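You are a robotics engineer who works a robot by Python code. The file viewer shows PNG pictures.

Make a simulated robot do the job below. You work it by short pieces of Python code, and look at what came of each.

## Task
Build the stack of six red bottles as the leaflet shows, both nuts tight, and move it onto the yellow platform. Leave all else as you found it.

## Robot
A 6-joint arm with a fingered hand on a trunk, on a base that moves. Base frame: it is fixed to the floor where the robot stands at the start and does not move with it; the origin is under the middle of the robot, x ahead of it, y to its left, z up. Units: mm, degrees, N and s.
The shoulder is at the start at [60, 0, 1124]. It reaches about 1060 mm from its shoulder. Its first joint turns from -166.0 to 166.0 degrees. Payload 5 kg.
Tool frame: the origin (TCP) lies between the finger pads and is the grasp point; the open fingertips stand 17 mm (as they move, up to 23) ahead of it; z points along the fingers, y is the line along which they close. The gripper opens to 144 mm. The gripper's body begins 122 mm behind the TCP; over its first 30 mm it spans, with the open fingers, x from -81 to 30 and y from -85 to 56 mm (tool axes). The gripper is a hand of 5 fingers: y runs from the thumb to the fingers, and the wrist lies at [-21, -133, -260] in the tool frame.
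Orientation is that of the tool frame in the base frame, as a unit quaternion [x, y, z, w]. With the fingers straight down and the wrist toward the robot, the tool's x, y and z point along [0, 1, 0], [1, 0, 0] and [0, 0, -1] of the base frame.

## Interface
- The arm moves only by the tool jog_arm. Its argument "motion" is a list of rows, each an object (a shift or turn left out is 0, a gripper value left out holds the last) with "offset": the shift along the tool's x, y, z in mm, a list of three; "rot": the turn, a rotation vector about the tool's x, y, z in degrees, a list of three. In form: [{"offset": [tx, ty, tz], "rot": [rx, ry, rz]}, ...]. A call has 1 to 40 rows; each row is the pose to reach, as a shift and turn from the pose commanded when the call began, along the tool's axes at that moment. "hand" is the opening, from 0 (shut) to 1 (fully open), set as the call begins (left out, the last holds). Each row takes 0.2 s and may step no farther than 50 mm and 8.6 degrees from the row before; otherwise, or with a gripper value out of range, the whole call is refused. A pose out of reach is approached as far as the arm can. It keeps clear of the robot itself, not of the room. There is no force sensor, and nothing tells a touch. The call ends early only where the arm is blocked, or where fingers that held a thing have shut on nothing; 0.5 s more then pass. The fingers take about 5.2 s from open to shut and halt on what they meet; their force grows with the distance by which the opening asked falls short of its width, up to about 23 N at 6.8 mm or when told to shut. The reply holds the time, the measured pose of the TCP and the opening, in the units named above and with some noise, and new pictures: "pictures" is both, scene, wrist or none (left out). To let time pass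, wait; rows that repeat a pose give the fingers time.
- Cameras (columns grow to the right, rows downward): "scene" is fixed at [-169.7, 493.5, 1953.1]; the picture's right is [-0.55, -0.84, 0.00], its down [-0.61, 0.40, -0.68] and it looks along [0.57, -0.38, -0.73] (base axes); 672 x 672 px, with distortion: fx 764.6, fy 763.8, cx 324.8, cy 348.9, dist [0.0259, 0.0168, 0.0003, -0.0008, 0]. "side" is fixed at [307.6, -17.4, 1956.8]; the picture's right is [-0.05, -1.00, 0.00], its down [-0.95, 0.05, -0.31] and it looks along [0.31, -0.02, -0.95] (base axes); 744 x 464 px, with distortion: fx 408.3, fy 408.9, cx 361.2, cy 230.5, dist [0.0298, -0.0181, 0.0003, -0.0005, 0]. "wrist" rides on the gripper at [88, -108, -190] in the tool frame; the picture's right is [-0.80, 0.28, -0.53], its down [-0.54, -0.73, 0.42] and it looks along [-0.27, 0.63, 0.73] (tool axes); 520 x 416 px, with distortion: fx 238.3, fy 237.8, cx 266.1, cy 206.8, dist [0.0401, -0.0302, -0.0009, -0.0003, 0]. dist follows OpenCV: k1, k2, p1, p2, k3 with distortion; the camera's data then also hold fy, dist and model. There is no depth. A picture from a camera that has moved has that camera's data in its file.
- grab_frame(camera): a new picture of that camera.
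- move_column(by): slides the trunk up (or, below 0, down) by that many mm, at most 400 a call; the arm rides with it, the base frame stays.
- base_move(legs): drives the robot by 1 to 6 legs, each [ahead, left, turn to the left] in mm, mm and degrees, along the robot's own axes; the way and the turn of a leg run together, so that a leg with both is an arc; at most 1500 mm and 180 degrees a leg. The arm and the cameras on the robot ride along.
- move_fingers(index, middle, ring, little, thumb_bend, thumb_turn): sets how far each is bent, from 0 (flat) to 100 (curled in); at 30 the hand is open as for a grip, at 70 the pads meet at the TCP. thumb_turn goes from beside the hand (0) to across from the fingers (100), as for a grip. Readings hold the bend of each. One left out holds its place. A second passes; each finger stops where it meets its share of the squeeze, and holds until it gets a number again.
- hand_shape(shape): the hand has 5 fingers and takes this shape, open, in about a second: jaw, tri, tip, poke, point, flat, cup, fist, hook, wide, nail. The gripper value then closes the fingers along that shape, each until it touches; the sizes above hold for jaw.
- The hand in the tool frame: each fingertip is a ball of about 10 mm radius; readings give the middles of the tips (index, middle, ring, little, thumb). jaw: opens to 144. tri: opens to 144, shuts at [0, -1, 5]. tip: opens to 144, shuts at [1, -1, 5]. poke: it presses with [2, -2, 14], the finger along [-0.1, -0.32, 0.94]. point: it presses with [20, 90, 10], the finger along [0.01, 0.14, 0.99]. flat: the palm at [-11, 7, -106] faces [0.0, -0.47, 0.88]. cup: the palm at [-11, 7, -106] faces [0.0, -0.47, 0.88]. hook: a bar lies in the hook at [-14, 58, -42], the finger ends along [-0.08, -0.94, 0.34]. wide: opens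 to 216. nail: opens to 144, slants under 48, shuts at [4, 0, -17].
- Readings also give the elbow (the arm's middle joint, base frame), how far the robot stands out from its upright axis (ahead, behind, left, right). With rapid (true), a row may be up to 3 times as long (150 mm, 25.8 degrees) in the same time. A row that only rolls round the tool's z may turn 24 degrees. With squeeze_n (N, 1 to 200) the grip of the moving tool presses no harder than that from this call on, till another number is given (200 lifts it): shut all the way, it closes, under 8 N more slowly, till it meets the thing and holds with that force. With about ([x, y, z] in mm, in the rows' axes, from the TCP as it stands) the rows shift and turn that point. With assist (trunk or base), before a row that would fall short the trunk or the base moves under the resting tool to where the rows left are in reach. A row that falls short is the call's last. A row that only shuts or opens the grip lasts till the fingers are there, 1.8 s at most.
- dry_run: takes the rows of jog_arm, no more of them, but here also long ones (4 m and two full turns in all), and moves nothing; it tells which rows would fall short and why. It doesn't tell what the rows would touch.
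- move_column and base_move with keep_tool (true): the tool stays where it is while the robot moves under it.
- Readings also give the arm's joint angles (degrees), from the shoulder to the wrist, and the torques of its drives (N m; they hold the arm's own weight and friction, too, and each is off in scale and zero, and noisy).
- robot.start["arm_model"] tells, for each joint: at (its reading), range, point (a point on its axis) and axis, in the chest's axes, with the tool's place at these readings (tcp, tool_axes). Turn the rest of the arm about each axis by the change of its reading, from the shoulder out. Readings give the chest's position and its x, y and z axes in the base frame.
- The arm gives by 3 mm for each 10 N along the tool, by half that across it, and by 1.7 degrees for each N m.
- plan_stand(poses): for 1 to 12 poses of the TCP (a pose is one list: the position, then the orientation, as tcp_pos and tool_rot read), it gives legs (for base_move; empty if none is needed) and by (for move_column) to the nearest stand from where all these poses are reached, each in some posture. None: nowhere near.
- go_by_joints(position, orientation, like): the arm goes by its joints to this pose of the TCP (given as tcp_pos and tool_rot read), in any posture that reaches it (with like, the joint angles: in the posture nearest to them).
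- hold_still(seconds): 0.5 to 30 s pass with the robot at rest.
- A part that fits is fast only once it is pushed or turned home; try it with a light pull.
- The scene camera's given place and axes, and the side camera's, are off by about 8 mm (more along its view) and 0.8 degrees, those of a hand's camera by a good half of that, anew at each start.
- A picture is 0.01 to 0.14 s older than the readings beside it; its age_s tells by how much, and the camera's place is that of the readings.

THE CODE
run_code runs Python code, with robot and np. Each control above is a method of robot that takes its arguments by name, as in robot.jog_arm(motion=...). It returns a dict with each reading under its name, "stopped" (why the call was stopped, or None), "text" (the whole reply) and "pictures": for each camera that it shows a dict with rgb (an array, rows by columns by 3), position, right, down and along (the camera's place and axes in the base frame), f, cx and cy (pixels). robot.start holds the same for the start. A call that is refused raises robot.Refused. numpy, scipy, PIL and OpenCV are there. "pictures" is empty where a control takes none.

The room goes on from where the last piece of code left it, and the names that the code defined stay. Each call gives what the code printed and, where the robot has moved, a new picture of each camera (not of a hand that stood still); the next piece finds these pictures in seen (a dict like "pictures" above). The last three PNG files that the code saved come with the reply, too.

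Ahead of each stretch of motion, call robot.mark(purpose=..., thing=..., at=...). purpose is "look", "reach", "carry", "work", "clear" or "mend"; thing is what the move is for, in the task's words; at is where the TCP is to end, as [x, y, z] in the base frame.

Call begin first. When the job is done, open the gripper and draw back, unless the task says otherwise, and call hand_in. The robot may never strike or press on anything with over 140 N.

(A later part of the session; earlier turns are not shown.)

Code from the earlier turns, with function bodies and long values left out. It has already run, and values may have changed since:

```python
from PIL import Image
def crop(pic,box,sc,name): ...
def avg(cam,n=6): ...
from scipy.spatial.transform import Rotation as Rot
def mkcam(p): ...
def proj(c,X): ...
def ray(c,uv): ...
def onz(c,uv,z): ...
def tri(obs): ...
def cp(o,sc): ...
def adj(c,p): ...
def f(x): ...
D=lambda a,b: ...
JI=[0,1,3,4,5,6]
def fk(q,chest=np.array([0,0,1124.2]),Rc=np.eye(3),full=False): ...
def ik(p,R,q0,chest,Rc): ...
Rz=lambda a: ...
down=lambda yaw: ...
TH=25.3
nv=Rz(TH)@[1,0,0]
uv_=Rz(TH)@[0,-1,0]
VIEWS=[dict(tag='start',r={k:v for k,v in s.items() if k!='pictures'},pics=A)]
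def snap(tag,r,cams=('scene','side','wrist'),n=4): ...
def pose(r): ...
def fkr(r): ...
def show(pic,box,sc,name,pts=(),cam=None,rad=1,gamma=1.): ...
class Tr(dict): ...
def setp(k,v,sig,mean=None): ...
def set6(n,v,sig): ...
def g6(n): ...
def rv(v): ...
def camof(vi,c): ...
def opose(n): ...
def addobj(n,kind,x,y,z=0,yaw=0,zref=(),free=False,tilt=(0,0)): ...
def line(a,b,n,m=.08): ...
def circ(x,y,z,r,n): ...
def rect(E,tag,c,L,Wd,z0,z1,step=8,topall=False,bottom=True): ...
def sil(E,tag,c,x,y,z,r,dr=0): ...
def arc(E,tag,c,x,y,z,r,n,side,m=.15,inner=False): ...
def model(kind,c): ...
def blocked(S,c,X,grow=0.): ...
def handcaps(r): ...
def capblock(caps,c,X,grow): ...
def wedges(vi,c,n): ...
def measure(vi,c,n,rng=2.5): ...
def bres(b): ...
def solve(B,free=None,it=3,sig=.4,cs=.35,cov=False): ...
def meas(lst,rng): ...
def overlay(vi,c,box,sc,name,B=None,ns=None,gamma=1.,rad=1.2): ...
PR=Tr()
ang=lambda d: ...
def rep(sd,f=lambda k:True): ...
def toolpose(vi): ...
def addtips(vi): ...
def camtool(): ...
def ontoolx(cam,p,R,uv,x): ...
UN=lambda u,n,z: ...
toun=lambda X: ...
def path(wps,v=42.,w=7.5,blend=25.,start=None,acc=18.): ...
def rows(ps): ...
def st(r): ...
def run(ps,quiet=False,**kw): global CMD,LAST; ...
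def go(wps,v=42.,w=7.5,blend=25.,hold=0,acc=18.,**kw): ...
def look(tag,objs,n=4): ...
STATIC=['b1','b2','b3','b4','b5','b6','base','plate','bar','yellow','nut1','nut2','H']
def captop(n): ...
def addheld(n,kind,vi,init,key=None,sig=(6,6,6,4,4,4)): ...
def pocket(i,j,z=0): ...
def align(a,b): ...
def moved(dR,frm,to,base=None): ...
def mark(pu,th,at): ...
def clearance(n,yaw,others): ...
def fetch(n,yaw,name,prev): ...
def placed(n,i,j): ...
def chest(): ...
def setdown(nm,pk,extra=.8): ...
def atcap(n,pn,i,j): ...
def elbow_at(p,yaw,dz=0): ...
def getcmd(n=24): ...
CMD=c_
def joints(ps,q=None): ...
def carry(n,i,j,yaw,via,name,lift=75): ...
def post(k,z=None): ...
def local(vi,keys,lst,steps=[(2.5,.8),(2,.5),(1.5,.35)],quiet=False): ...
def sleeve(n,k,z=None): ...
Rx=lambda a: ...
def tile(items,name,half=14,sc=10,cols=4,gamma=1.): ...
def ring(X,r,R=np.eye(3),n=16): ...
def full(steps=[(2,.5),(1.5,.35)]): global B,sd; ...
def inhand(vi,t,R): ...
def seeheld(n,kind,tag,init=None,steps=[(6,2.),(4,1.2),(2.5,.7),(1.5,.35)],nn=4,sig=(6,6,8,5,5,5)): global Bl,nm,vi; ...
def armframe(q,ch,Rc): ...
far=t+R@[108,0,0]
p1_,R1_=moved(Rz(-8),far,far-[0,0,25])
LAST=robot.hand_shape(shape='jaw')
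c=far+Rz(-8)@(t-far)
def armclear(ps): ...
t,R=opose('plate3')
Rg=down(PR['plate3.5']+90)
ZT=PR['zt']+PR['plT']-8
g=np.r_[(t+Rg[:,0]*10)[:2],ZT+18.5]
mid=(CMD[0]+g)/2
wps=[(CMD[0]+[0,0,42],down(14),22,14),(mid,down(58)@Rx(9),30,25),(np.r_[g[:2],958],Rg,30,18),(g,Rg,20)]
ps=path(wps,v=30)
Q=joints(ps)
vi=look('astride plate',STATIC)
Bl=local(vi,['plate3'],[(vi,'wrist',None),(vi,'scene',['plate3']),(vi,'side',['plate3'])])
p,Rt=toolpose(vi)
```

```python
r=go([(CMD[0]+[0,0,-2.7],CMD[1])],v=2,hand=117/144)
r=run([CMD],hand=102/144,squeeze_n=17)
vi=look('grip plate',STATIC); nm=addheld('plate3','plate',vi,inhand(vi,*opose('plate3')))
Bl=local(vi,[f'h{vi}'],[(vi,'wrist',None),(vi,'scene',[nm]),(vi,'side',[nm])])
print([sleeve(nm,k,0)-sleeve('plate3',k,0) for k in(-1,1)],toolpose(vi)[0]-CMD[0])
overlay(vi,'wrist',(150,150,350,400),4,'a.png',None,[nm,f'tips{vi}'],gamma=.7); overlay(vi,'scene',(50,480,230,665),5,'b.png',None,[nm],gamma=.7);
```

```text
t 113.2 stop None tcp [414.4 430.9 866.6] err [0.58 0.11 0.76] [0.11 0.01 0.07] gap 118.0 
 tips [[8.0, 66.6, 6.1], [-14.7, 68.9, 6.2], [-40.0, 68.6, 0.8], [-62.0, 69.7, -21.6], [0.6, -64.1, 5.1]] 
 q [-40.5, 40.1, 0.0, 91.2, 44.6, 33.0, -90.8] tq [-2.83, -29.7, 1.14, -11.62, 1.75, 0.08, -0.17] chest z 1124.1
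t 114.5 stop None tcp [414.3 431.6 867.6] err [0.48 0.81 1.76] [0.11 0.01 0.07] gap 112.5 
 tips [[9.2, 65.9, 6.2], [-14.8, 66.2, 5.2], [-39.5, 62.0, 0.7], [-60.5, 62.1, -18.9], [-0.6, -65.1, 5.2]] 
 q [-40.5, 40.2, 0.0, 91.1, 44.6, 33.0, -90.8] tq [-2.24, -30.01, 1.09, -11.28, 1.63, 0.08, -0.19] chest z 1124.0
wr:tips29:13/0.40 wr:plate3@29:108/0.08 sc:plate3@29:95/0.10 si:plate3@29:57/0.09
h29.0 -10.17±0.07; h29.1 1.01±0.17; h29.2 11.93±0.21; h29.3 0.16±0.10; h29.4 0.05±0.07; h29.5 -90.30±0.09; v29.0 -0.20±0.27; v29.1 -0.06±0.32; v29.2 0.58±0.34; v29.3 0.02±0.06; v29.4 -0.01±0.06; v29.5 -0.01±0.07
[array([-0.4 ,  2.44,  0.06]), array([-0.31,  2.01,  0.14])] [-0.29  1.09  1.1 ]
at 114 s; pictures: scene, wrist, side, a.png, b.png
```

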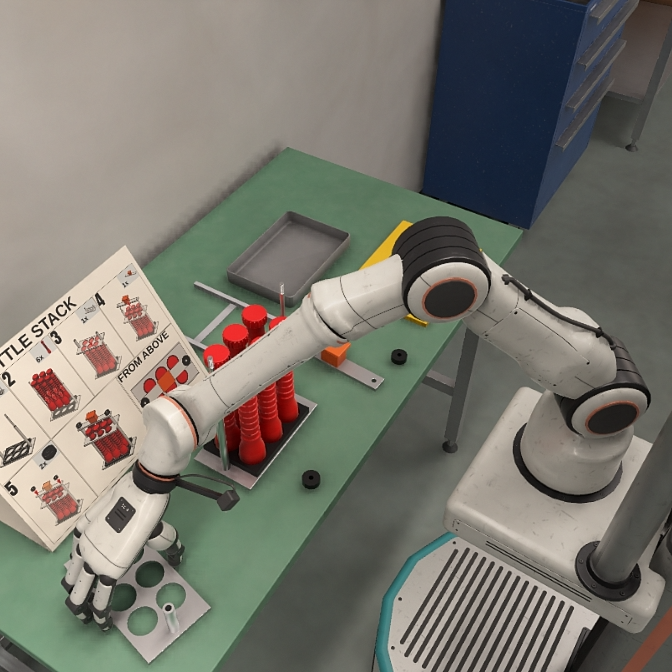

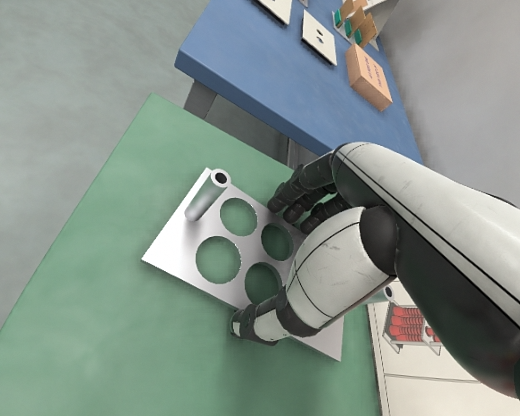

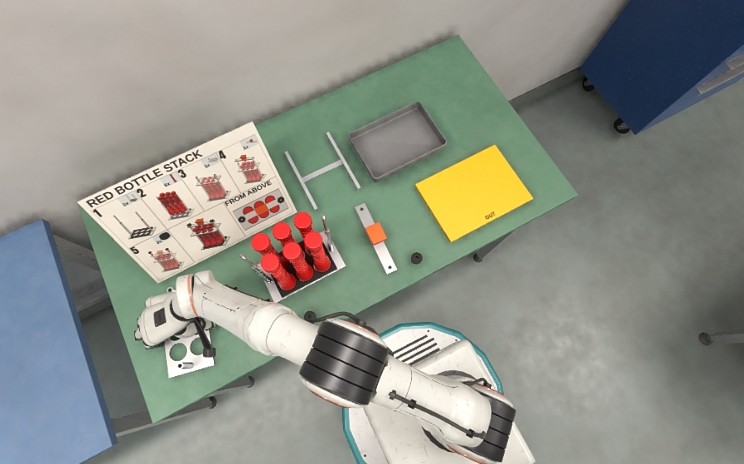

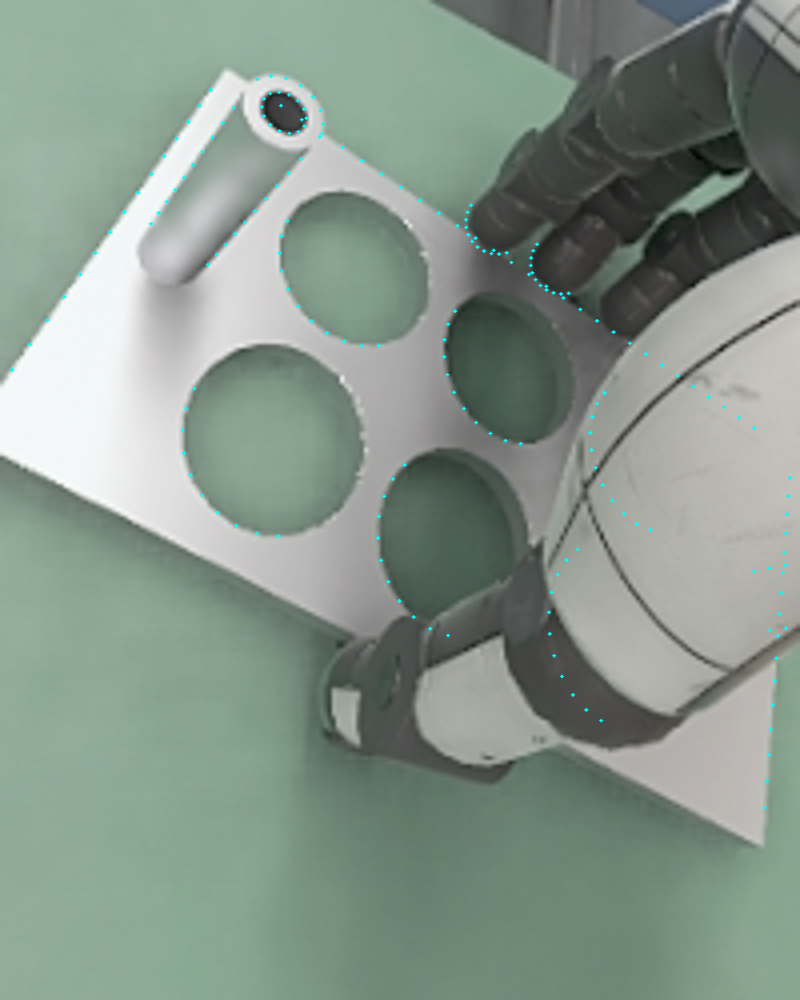

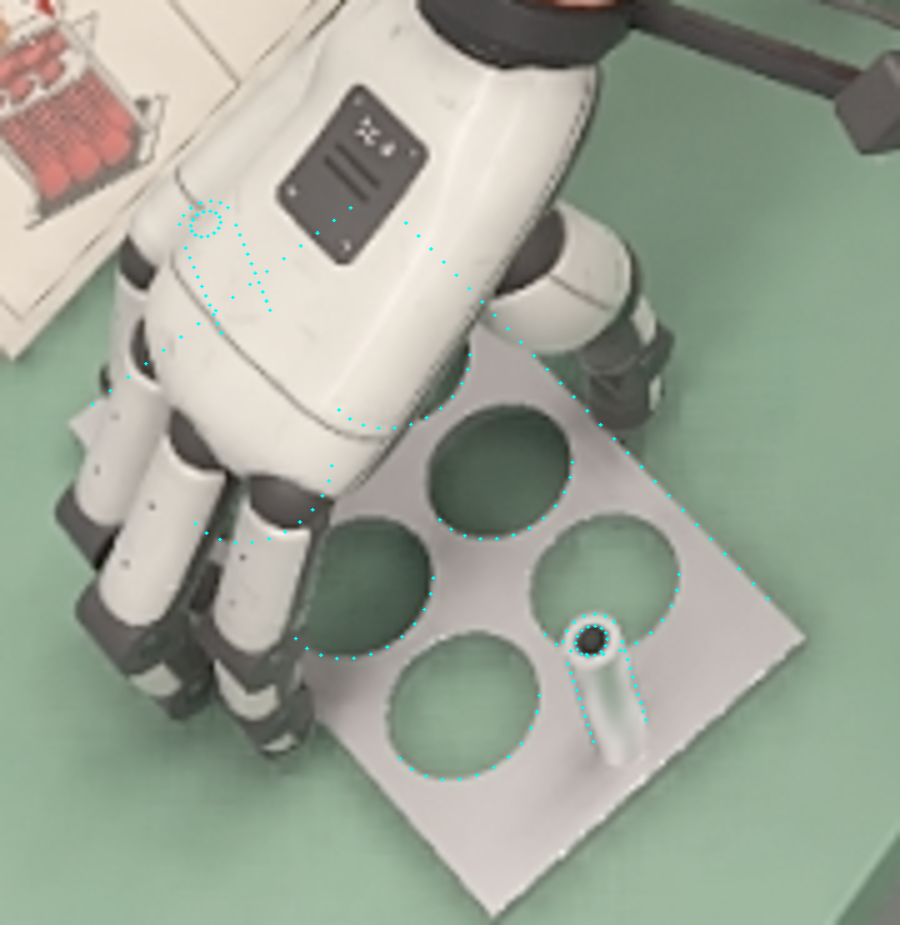

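```python
STATIC.remove('plate3'); mark('carry','hole plate',(post(1)+post(-1))/2-[0,0,75])
r=go([(CMD[0]+[0,0,20],CMD[1])],v=7)
seeheld('plate','plate','lifted',steps=[(4,1.2),(2.5,.7),(1.5,.35)])
print([sleeve(nm,k,0)-sleeve('plate3',k,0) for k in(-1,1)])
overlay(vi,'wrist',(130,150,350,400),4,'a.png',None,[nm,f'tips{vi}'],gamma=.7); overlay(vi,'scene',(50,480,230,665),5,'b.png',None,[nm],gamma=.7);
```

```text
time_s: 115.6
tcp_pos: [414.4, 431.4, 884.5]
tool_rot: [-0.111, 0.994, -0.001, 0.0]
finger_gap: 100.2
shape: jaw
bend: [42.0, 42.0, 42.0, 42.0, 43.0, 99.0]
fingertips: [[8.5, 60.9, 5.3], [-16.0, 60.0, 5.8], [-38.6, 60.8, 0.0], [-60.9, 63.6, -18.6], [-0.3, -63.3, 3.8]]
joint angles: [-40.5, 38.6, 0.0, 90.8, 40.9, 34.5, -87.4]
joint torques: [-2.97, -31.62, 0.95, -13.78, 2.12, 0.1, -0.07]
elbow: [311.5, -1.4, 1376.0]
joints allow a turn about the tool's z of: [20.0, -80.0]
trunk travel left (down, up): [-533.0, 57.0]
robot x, y, heading: [146.8, -254.3, 23.2]
stands out: [608.0, 319.0, 621.0, 319.0]
chest position: [147.3, -249.7, 1124.0]
chest axes: [[0.9189, 0.3944, -0.001], [-0.3944, 0.9189, -0.0017], [0.0002, 0.002, 1.0]]
stopped in row 4: the held thing left the tool; the commanded pose is now the measured one
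24 0.17723973970141763
Traceback (most recent call last):
  File "code51", line 3, in <module>
    r=go([(CMD[0]+[0,0,20],CMD[1])],v=7)
RuntimeError: stopped short
at 116 s; pictures: scene, wrist, side
```

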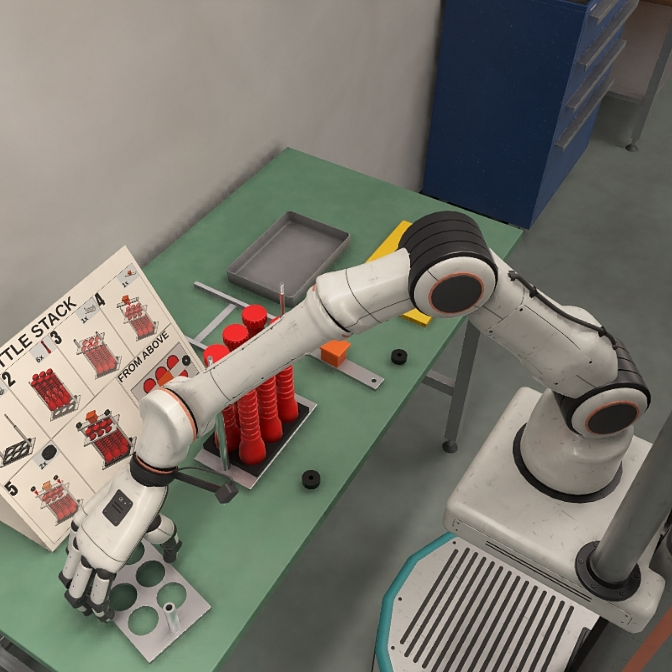

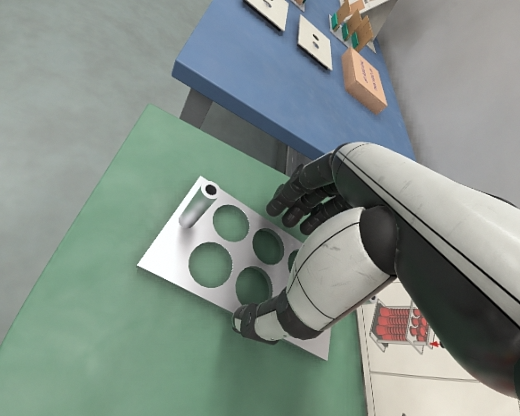

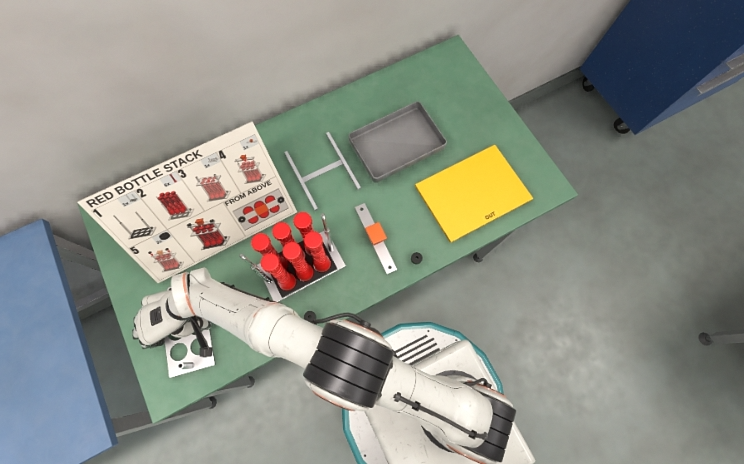

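```python
t,R=opose('plate3@29'); addobj('plate4','plate',t[0],t[1],0,ang(R[:,0]),('zt',)); STATIC.append('plate4')
vi=look('slipped',STATIC)
Bl=local(vi,['plate4'],[(vi,'wrist',None),(vi,'scene',['plate4']),(vi,'side',['plate4'])])
print(opose('plate4')[0]-t, 'cmd',CMD[0],toolpose(vi)[0]-CMD[0],np.degrees(Rot.from_matrix(toolpose(vi)[1]@CMD[1].T).as_rotvec()))
t,R=opose('plate4'); Rg=down(PR['plate4.5']+90); e=toolpose(vi)[0]-CMD[0]; g=np.r_[(t+Rg[:,0]*7+Rg[:,1]*.5-e)[:2],859.5]
mark('mend','hole plate',g+[0,0,5])
r=go([(g+[0,0,19],Rg)],v=3,hand=119/144,hold=1)
r=go([(g,Rg)],v=6)
vi=look('pressed',STATIC)
Bl=local(vi,['plate4'],[(vi,'wrist',None),(vi,'scene',['plate4']),(vi,'side',['plate4'])])
def tipsrel(n):
    p,Rt=toolpose(vi); t,R=opose(n); print('tips in part frame (z over top)\n',(np.array(LAST['fingertips'])@Rt.T+p-t)@R-[0,0,PR['plT']],p-CMD[0])
tipsrel('plate4')
```

```text
wr:plate4:117/0.08 wr:tips30:22/0.11 sc:plate4:102/0.10 si:plate4:50/0.10
plate4.0 423.44±0.10; plate4.1 434.01±0.12; plate4.5 12.52±0.08; v30.0 -0.16±0.26; v30.1 -0.01±0.26; v30.2 -0.20±0.28; v30.3 -0.00±0.06; v30.4 -0.01±0.06; v30.5 -0.00±0.06
[ 0.21 -1.15 -0.1 ] cmd [414.3  431.14 884.44] [-0.26  0.42 -0.09] [-0.    0.18  0.02]
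t 116.7 stop None tcp [415.9 432.  878.4] err [-0.86 -0.56 -0.1 ] [-0.23 -0.02  0.22] gap 117.4 
 tips [[8.4, 69.2, 5.4], [-14.8, 69.1, 6.6], [-39.7, 69.8, -0.2], [-60.3, 71.6, -22.4], [-0.1, -71.7, 4.4]] 
 q [-40.4, 39.5, 0.0, 90.2, 41.4, 34.3, -88.0] tq [-2.8, -32.51, 0.83, -13.16, 2.32, -0.09, -0.2] chest z 1124.0
t 118.0 stop None tcp [415.7 435.  866.5] err [-1.06  2.44  7.  ] [ 0.7  -0.04  0.33] gap 116.2 
 tips [[8.4, 69.2, 5.4], [-14.8, 68.1, 4.9], [-39.7, 69.8, -0.2], [-60.3, 71.6, -22.4], [-0.1, -71.7, 4.4]] 
 q [-40.3, 40.7, 0.0, 90.5, 45.6, 32.9, -91.8] tq [-2.7, -25.77, 0.78, -9.37, 1.45, -0.24, -0.18] chest z 1123.8
wr:plate4:117/0.09 wr:tips31:12/0.15 sc:plate4:99/0.09 si:plate4:58/0.10
plate4.0 423.43±0.10; plate4.1 434.05±0.12; plate4.5 12.56±0.08; v31.0 0.02±0.24; v31.1 -0.79±0.24; v31.2 -0.79±0.25; v31.3 0.02±0.06; v31.4 -0.01±0.06; v31.5 -0.00±0.06
tips in part frame (z over top)
 [[-15.49  71.61   3.2 ]
 [  7.71  70.6    3.74]
 [ 32.59  72.35   8.93]
 [ 53.13  73.96  31.2 ]
 [ -6.4  -69.25   2.49]] [-0.49  2.34  6.32]
at 118 s; pictures: scene, wrist, side
```

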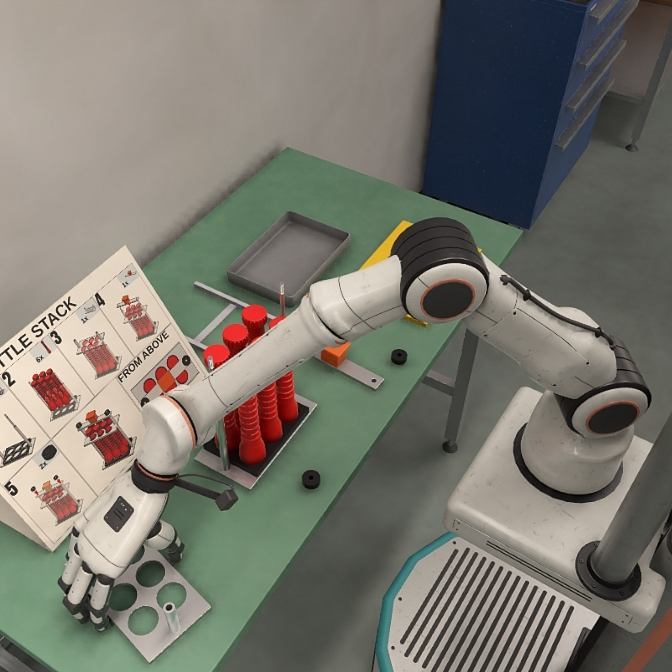

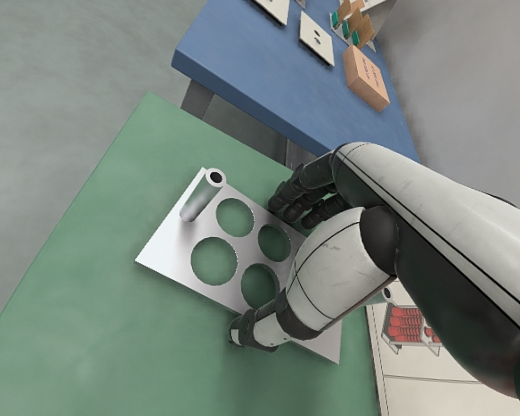

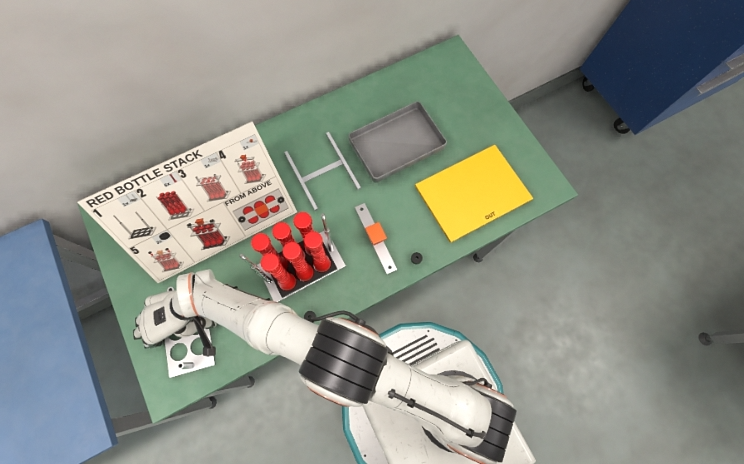

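```python
X,r_=tri([(camof(24,'wrist'),(31,283)),(camof(27,'wrist'),(65,329)),(camof(28,'wrist'),(152,94)),(camof(0,'side'),(153,424))]); print('corner',toun(X),r_)
Xb,r_=tri([(camof(24,'wrist'),(195,26)),(camof(27,'wrist'),(172,13)),(camof(22,'wrist'),(184,37)),(camof(0,'side'),(44,220))]); print('blue back corner',toun(Xb),r_)
Xc,r_=tri([(camof(28,'wrist'),(180,50)),(camof(7,'wrist'),(213,70)),(camof(0,'side'),(112,446))]); print('blue front corner',toun(Xc),r_)
tile([(v,c,X,[X+np.outer(np.arange(0,60,6),uv_),X+np.outer(np.arange(0,60,6),nv)]) for v,c in [(24,'wrist'),(27,'wrist'),(28,'wrist'),(0,'side')]]+[(v,c,Xc,[Xc]) for v,c in [(28,'wrist'),(7,'wrist'),(20,'wrist'),(0,'side')]],'a.png',half=28,sc=5)
c=X+(uv_+nv)/2**.5*46; Rg2=down(TH+45); g2=np.r_[(c+Rg2[:,0]*5)[:2],867.]
ps=path([(g2,Rg2)],v=15,w=3); print(joints(ps))
a=VIEWS[3]['pics']['wrist']; b=VIEWS[4]['pics']['wrist']
Image.fromarray(np.hstack([show(VIEWS[k]['pics']['wrist'],(235,220,300,290),6,None) for k in (3,4,5)])).save('b.png')
```

```text
corner [-363.81  395.47  845.25] [-1.32 -1.78  0.81 -0.24 -2.53  0.55  0.78 -1.15]
blue back corner [-461.26 1044.49  850.67] [ 1.31 -0.44 -0.3   0.59 -0.38  0.83 -1.25  0.41]
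blue front corner [-469.18  397.23  847.12] [-1.09 -0.49  1.07  1.45 -0.86 -0.74]
[[-41.26  40.82  91.14  45.35  30.99 -88.68   0.  ]
 [-43.02  39.97  92.55  46.05  27.7  -84.49   0.  ]
 [-44.82  39.23  93.76  46.12  24.47 -79.69   0.  ]
 [-46.67  38.6   94.79  45.29  21.34 -74.     0.  ]
 [-48.56  38.07  95.61  43.11  18.35 -67.02   0.  ]
 [-50.49  37.65  96.24  38.93  15.57 -58.12   0.  ]
 [-52.44  37.35  96.67  31.75  13.14 -46.39   0.  ]
 [-54.41  37.16  96.9   20.49  11.3  -30.87   0.  ]
 [-56.39  37.08  96.93   5.05  10.36 -11.61   0.  ]
 [-58.37  37.13  96.76 -12.03  10.58   8.69   0.  ]
 [-60.35  37.29  96.37 -26.85  11.91  26.16   0.  ]
 [-62.31  37.56  95.78 -37.7   14.04  39.24   0.  ]
 [-64.25  37.96  94.97 -45.08  16.69  48.55   0.  ]
 [-65.32  38.23  94.44 -48.05  18.3   52.5    0.  ]]
at 118 s; pictures: a.png, b.png
```

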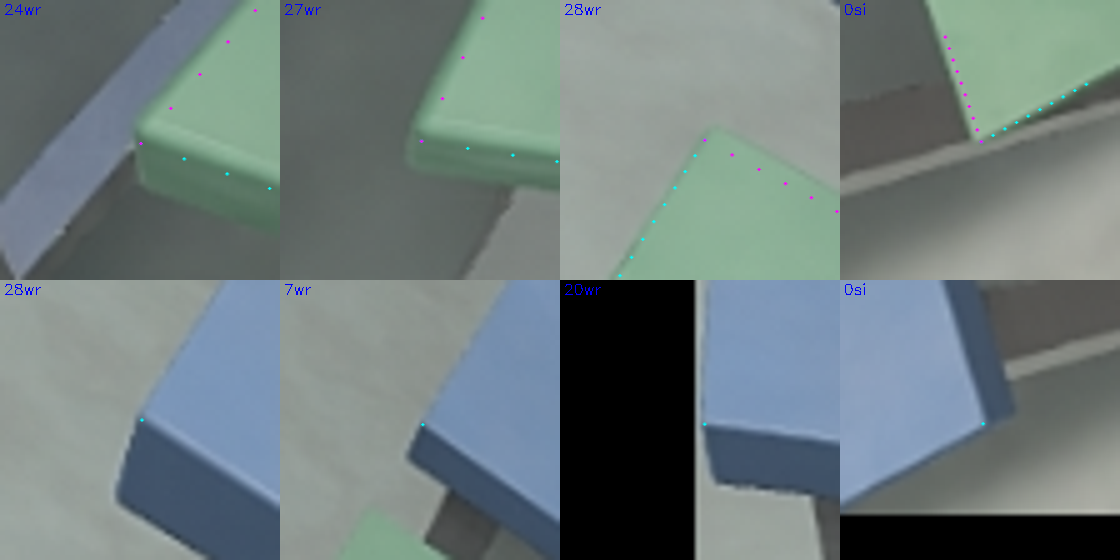

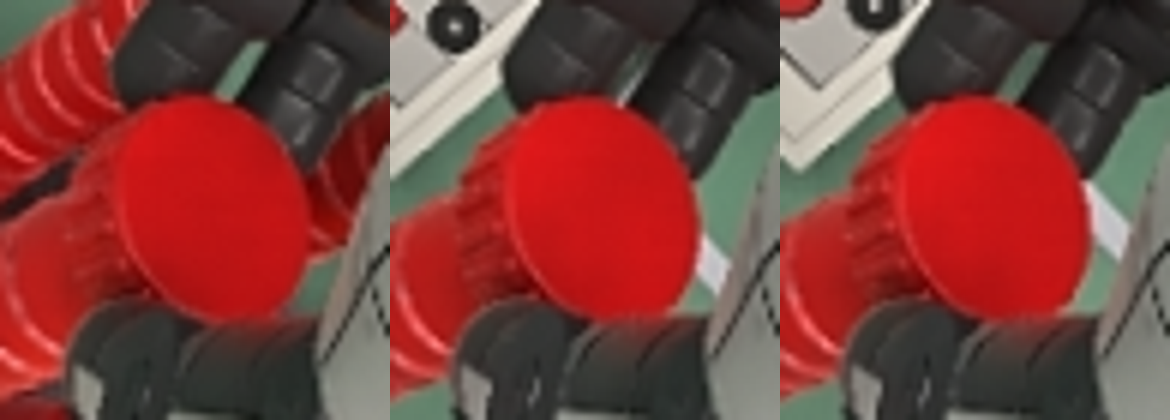

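```python
CN=UN(-365.5,393.5,ZT); dg=(uv_+nv)/2**.5
r=go([(CMD[0]+[0,0,6.2],CMD[1])],v=4,hand=105/144,squeeze_n=10,hold=2)
t,R=opose('plate4'); a=TH-45-PR['plate4.5']; c=np.r_[(CN+dg*85)[:2],t[2]]
p1_,R1_=moved(Rz(a),t,c); mark('work','hole plate',p1_)
r=go([(p1_,R1_)],v=11,w=2.4,acc=6)
STATIC.remove('plate4'); addobj('plate5','plate',c[0],c[1],0,TH-45,('zt',)); STATIC.append('plate5')
vi=look('slid',STATIC)
Bl=local(vi,['plate5'],[(vi,'wrist',None),(vi,'scene',['plate5']),(vi,'side',['plate5'])],[(6,2.),(4,1.2),(2.5,.7),(1.5,.35)])
tipsrel('plate5'); t,R=opose('plate5'); print('corner in plate',R.T@(CN-t))
show(VIEWS[vi]['pics']['wrist'],(100,100,400,416),3.4,'a.png',[CN+np.outer(np.arange(0,200,6),uv_),CN+np.outer(np.arange(0,300,6),nv)],camof(vi,'wrist'));
```

```text
t 119.3 stop None tcp [416.6 434.  866.8] err [-0.16  1.44  1.1 ] [0.23 0.02 0.33] gap 109.0 
 tips [[8.8, 65.6, 6.4], [-15.0, 64.9, 5.2], [-38.6, 58.2, 0.5], [-59.9, 60.9, -18.2], [0.0, -65.3, 4.3]] 
 q [-40.4, 40.6, 0.0, 90.3, 43.9, 33.4, -90.2] tq [-2.12, -30.28, 0.84, -11.86, 1.55, 0.19, -0.07] chest z 1123.8
t 122.8 stop None tcp [273.6 470.3 868.3] err [ 0.46 -1.96  2.6 ] [0.04 0.23 0.03] gap 108.5 
 tips [[8.0, 63.1, 6.0], [-15.0, 64.0, 5.0], [-39.6, 59.0, -0.5], [-59.9, 60.9, -18.2], [0.3, -66.2, 4.1]] 
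 q [-61.9, 36.7, 0.0, 97.0, -44.5, 15.4, 48.1] tq [-3.75, -29.84, 0.8, -11.78, 0.7, -1.49, -0.03] chest z 1123.5
wr:plate5:107/0.12 wr:tips32:16/0.39 si:plate5:58/0.11
plate5.0 280.48±0.25; plate5.1 467.43±0.24; plate5.5 -19.51±0.11; v32.0 -0.01±0.31; v32.1 -0.30±0.35; v32.2 0.18±0.31; v32.3 0.02±0.06; v32.4 -0.00±0.06; v32.5 -0.02±0.06
tips in part frame (z over top)
 [[-15.77  64.48   3.49]
 [  7.24  65.32   4.42]
 [ 31.84  60.25   9.84]
 [ 52.2   62.12  27.48]
 [ -8.44 -64.84   5.54]] [ 0.31 -0.89  1.89]
corner in plate [-86.69   2.36  -4.89]
at 123 s; pictures: scene, wrist, side, a.png
```

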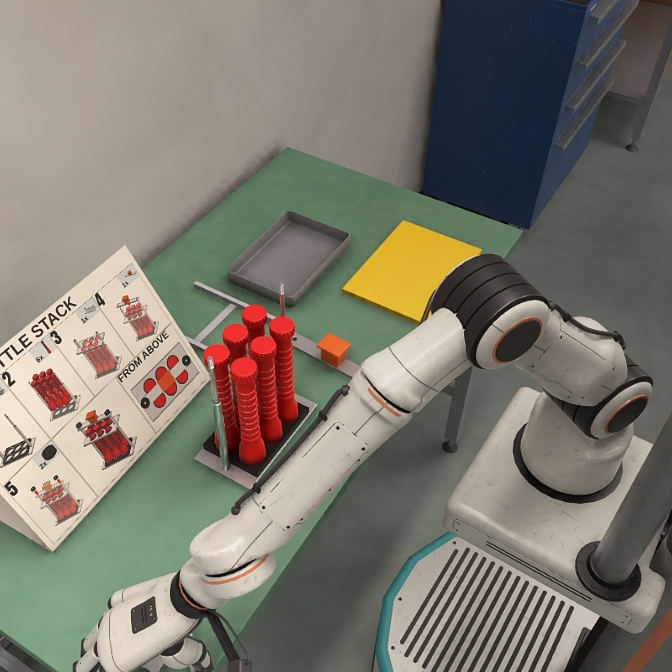

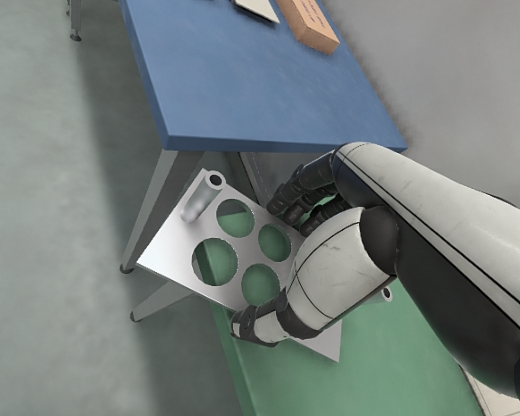

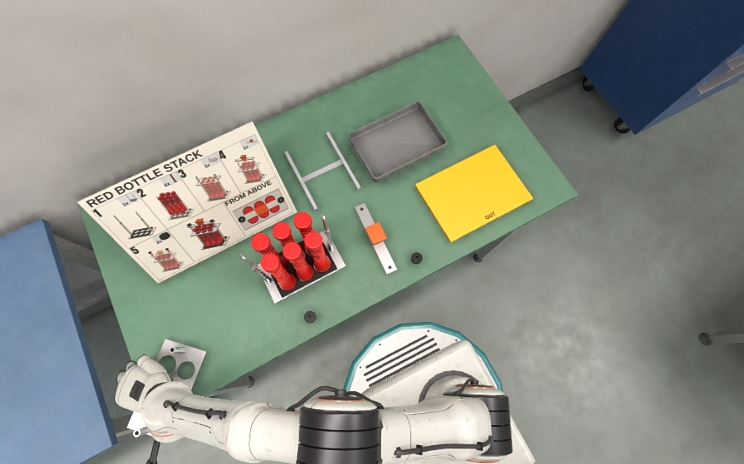

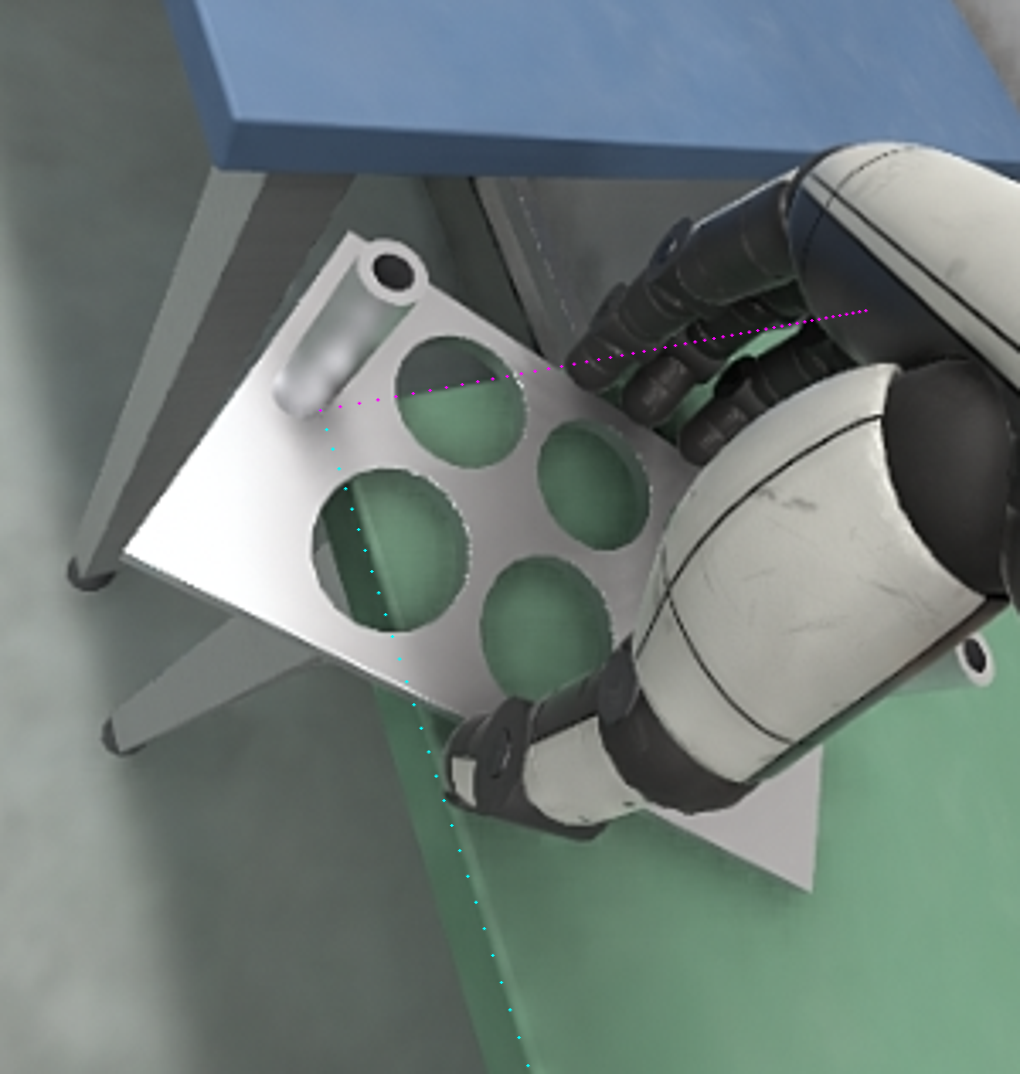

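```python
t,R=opose('plate5'); c=np.r_[(CN+R[:,0]*44+R[:,1]*1.5)[:2],t[2]]
p1_=CMD[0]+c-t+[0,0,-.7]; mark('work','hole plate',p1_)
r=go([(p1_,CMD[1])],v=9,acc=5)
PR['plate5.0'],PR['plate5.1']=t[:2]; STATIC.remove('plate5'); addobj('plate6','plate',c[0],c[1],0,PR['plate5.5'],('zt',)); STATIC.append('plate6')
vi=look('slid2',STATIC)
Bl=local(vi,['plate6'],[(vi,'wrist',None),(vi,'side',['plate6'])],[(6,2.),(4,1.2),(2.5,.7),(1.5,.35)])
tipsrel('plate6'); t,R=opose('plate6'); cc=R.T@(CN-t); print('corner in plate',cc)
show(VIEWS[vi]['pics']['wrist'],(100,100,400,416),3.4,'a.png',[CN+np.outer(np.arange(0,200,6),uv_),CN+np.outer(np.arange(0,300,6),nv)],camof(vi,'wrist'));
```

```text
t 124.5 stop None tcp [234.9 489.4 868.5] err [ 0.7  -0.75  3.5 ] [0.04 0.23 0.03] gap 108.5 
 tips [[8.0, 63.1, 6.0], [-16.3, 64.2, 5.0], [-39.6, 59.0, -0.5], [-59.9, 60.9, -18.2], [0.3, -66.2, 4.1]] 
 q [-65.9, 38.9, 0.0, 93.2, -46.9, 19.1, 51.4] tq [-5.08, -29.18, 0.73, -12.4, 0.61, -1.67, -0.01] chest z 1123.5
wr:plate6:108/0.13 wr:tips33:18/0.43 si:plate6:62/0.13
plate6.0 241.62±0.25; plate6.1 485.22±0.23; plate6.5 -19.77±0.11; v33.0 0.25±0.31; v33.1 -0.85±0.34; v33.2 -0.55±0.30; v33.3 0.02±0.06; v33.4 0.01±0.06; v33.5 -0.01±0.06
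tips in part frame (z over top)
 [[-16.08  64.63   3.28]
 [  8.22  65.76   4.19]
 [ 31.55  60.6    9.6 ]
 [ 51.91  62.55  27.23]
 [ -8.21 -64.66   5.31]] [ 0.44 -0.77  2.37]
corner in plate [-44.11  -1.64  -4.89]
at 125 s; pictures: scene, wrist, side, a.png
```

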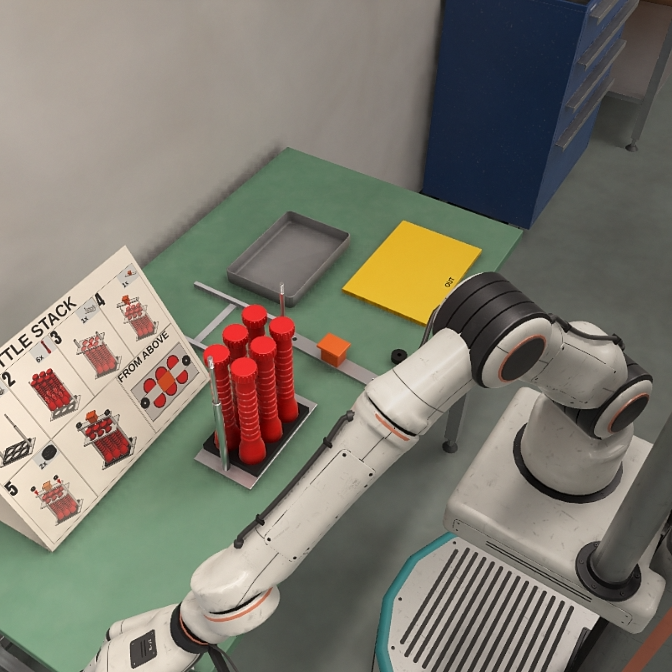

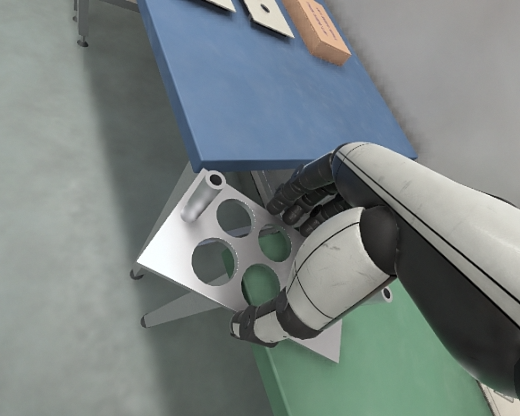

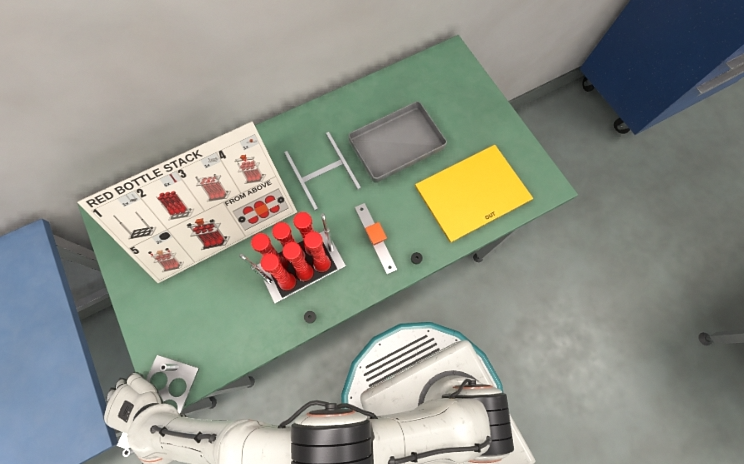

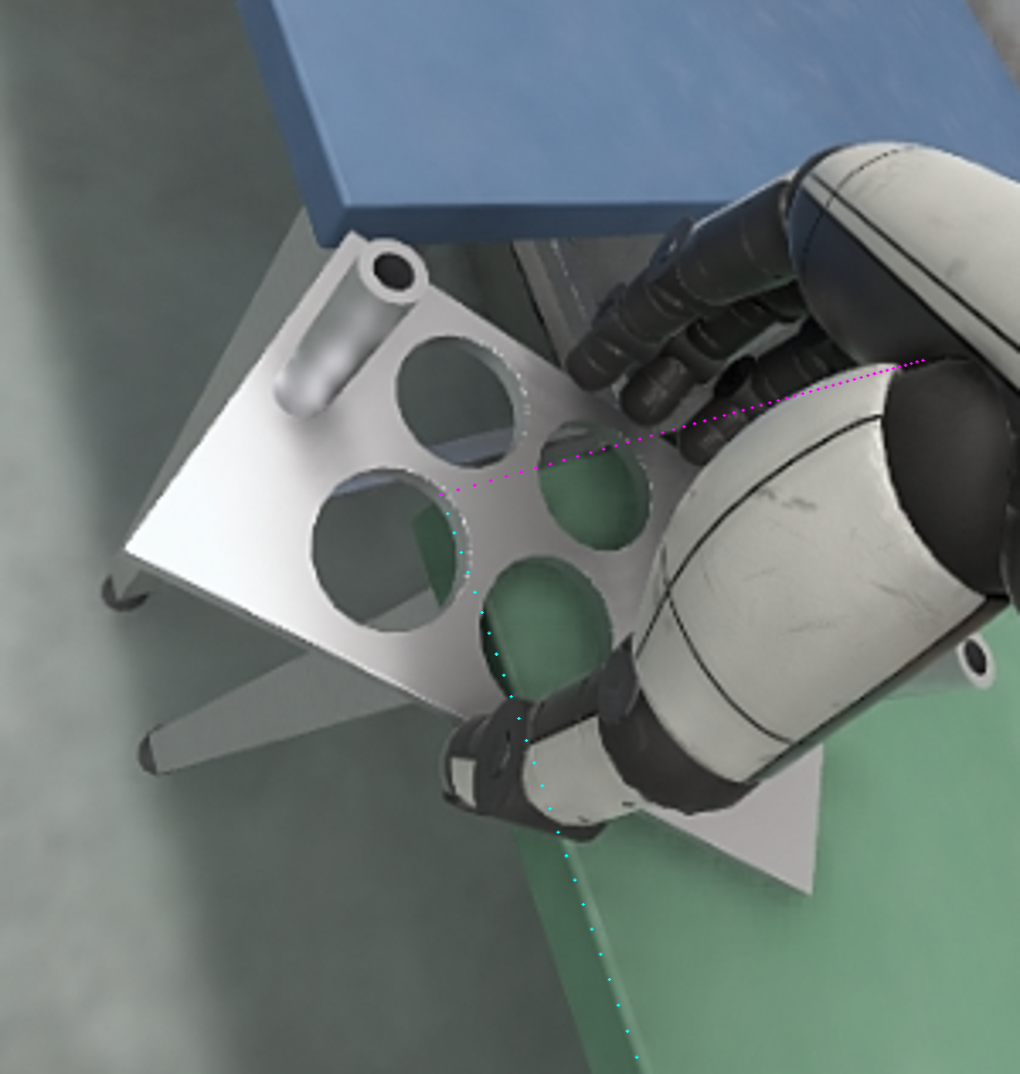

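```python
mark('reach','hole plate',CMD[0]-[0,0,7])
LAST=robot.move_fingers(index=36,middle=36,ring=18,little=22,thumb_bend=36); st(LAST); print(LAST['bend'])
r=go([(CMD[0]+[0,0,-7.3],CMD[1]@Rx(-.55))],v=4,squeeze_n=20)
vi=look('deep',STATIC)
Bl=local(vi,['plate6'],[(vi,'wrist',None),(vi,'side',['plate6'])])
tipsrel('plate6'); t,R=opose('plate6'); cc=R.T@(CN-t); print('corner in plate',cc)
overlay(vi,'wrist',(130,150,350,400),4,'a.png',None,['plate6',f'tips{vi}'],gamma=.7);
```

```text
t 125.8 stop None tcp [234.  491.2 865.1] err [-0.2   1.05  0.1 ] [0.06 0.34 0.03] gap 126.9 
 tips [[7.3, 68.2, 5.9], [-16.0, 71.4, 5.3], [-40.1, 79.1, -1.9], [-58.1, 61.1, -18.0], [-1.5, -72.3, 3.8]] 
 q [-65.9, 39.0, 0.0, 93.3, -47.1, 18.8, 51.9] tq [-3.07, -32.72, 0.81, -13.66, 0.22, -1.35, -0.11] chest z 1123.5
[37.0, 36.0, 32.0, 43.0, 35.0, 99.0]
t 126.9 stop None tcp [233.8 488.8 858.4] err [-0.4  -1.35  0.7 ] [-0.16  0.24  0.04] gap 128.5 
 tips [[7.8, 71.2, 6.6], [-16.0, 71.4, 5.3], [-41.6, 102.1, -7.3], [-59.8, 69.4, -21.7], [-2.2, -71.2, 4.2]] 
 q [-65.9, 39.6, 0.0, 93.7, -50.8, 17.9, 56.1] tq [-2.57, -32.87, 0.7, -13.27, 0.24, -1.19, -0.11] chest z 1123.5
wr:plate6:116/0.13 wr:tips34:16/0.38 si:plate6:63/0.12
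plate6.0 241.35±0.25; plate6.1 485.41±0.23; plate6.5 -19.76±0.11; v34.0 0.85±0.30; v34.1 -0.55±0.34; v34.2 -0.57±0.29; v34.3 0.01±0.06; v34.4 0.03±0.06; v34.5 -0.01±0.06
tips in part frame (z over top)
 [[-16.3   72.73  -6.08]
 [  7.5   72.95  -4.87]
 [ 33.11 103.62   7.77]
 [ 51.41  70.88  21.95]
 [ -6.13 -69.67  -4.38]] [-0.23 -0.48  0.5 ]
corner in plate [-43.8   -1.71  -4.89]
at 127 s; pictures: scene, wrist, side, a.png
```

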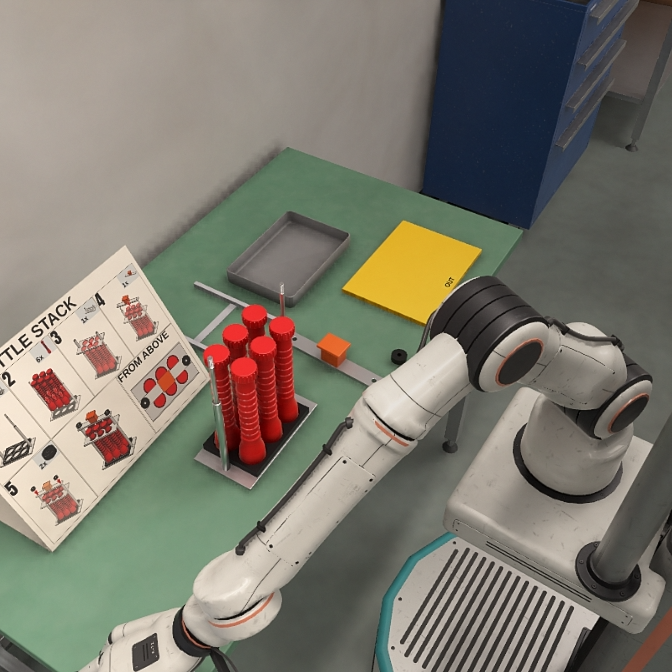

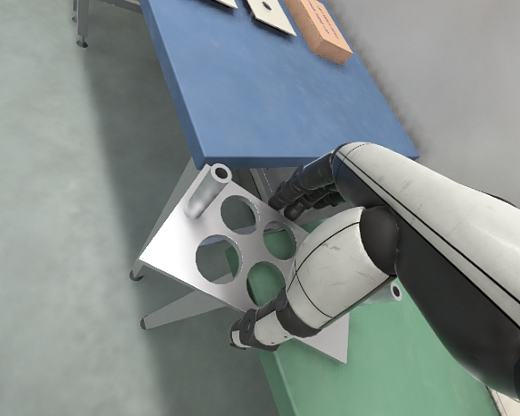

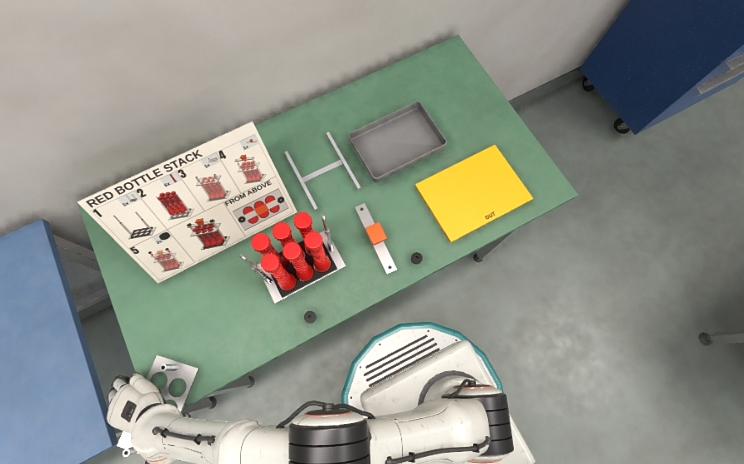

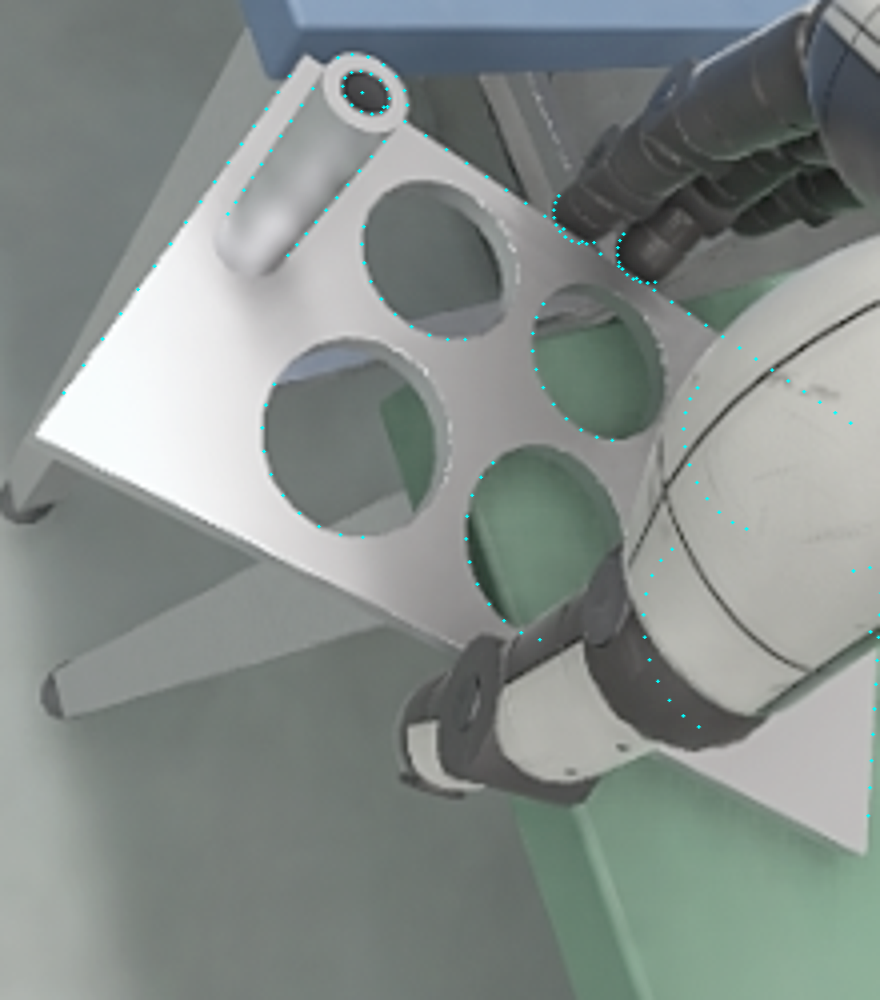

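```python
LAST=robot.move_fingers(index=48,middle=48,thumb_bend=48); st(LAST); print(LAST['bend'])
LAST=robot.hold_still(seconds=.5); st(LAST); print(LAST['bend'])
vi=look('gripped',STATIC); nm=addheld('plate6','plate',vi,inhand(vi,*opose('plate6')))
Bl=local(vi,[f'h{vi}'],[(vi,'wrist',None),(vi,'side',[nm])]); tipsrel(nm)
print([sleeve(nm,k,0)-sleeve('plate6',k,0) for k in(-1,1)])
```

```text
t 128.2 stop None tcp [233.7 488.7 858.5] err [-0.5  -1.45  0.8 ] [-0.16  0.24 -0.08] gap 114.6 
 tips [[9.7, 65.8, 7.4], [-16.2, 65.3, 4.9], [-42.2, 107.5, -8.8], [-65.3, 89.0, -31.7], [4.3, -64.0, 4.7]] 
 q [-66.0, 39.6, 0.0, 93.7, -50.8, 18.0, 56.2] tq [-2.72, -32.78, 1.0, -13.6, 0.24, -1.19, -0.19] chest z 1123.5
[38.0, 39.0, 18.0, 21.0, 52.0, 97.0]
t 128.7 stop None tcp [233.7 488.7 858.5] err [-0.5  -1.45  0.8 ] [-0.27  0.26 -0.08] gap 114.6 
 tips [[9.7, 65.8, 7.4], [-16.2, 65.3, 4.9], [-42.2, 107.5, -8.8], [-65.3, 89.0, -31.7], [4.3, -64.0, 4.7]] 
 q [-66.0, 39.6, 0.0, 93.7, -50.7, 18.0, 56.0] tq [-2.66, -32.83, 0.85, -13.63, 0.14, -1.34, -0.21] chest z 1123.5
[38.0, 39.0, 18.0, 21.0, 53.0, 97.0]
wr:tips35:3/0.36 wr:plate6@35:60/0.37 si:plate6@35:64/0.39
h35.0 -6.92±0.14; h35.1 1.25±0.35; h35.2 4.30±0.40; h35.3 -1.11±0.18; h35.4 0.06±0.18; h35.5 -91.66±0.20; v35.0 -0.53±0.50; v35.1 -0.22±0.40; v35.2 -0.21±0.64; v35.3 -0.01±0.06; v35.4 -0.02±0.07; v35.5 0.00±0.07
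tips in part frame (z over top)
 [[-18.47  63.97  -7.48]
 [  7.43  64.27  -4.95]
 [ 32.17 107.46   7.96]
 [ 55.76  90.08  31.23]
 [ -9.33 -65.54  -2.26]] [-1.4  -0.7  -0.72]
[array([-0.67,  5.45, -1.74]), array([-2.6 ,  0.34, -2.82])]
at 129 s; pictures: scene, wrist, side
```

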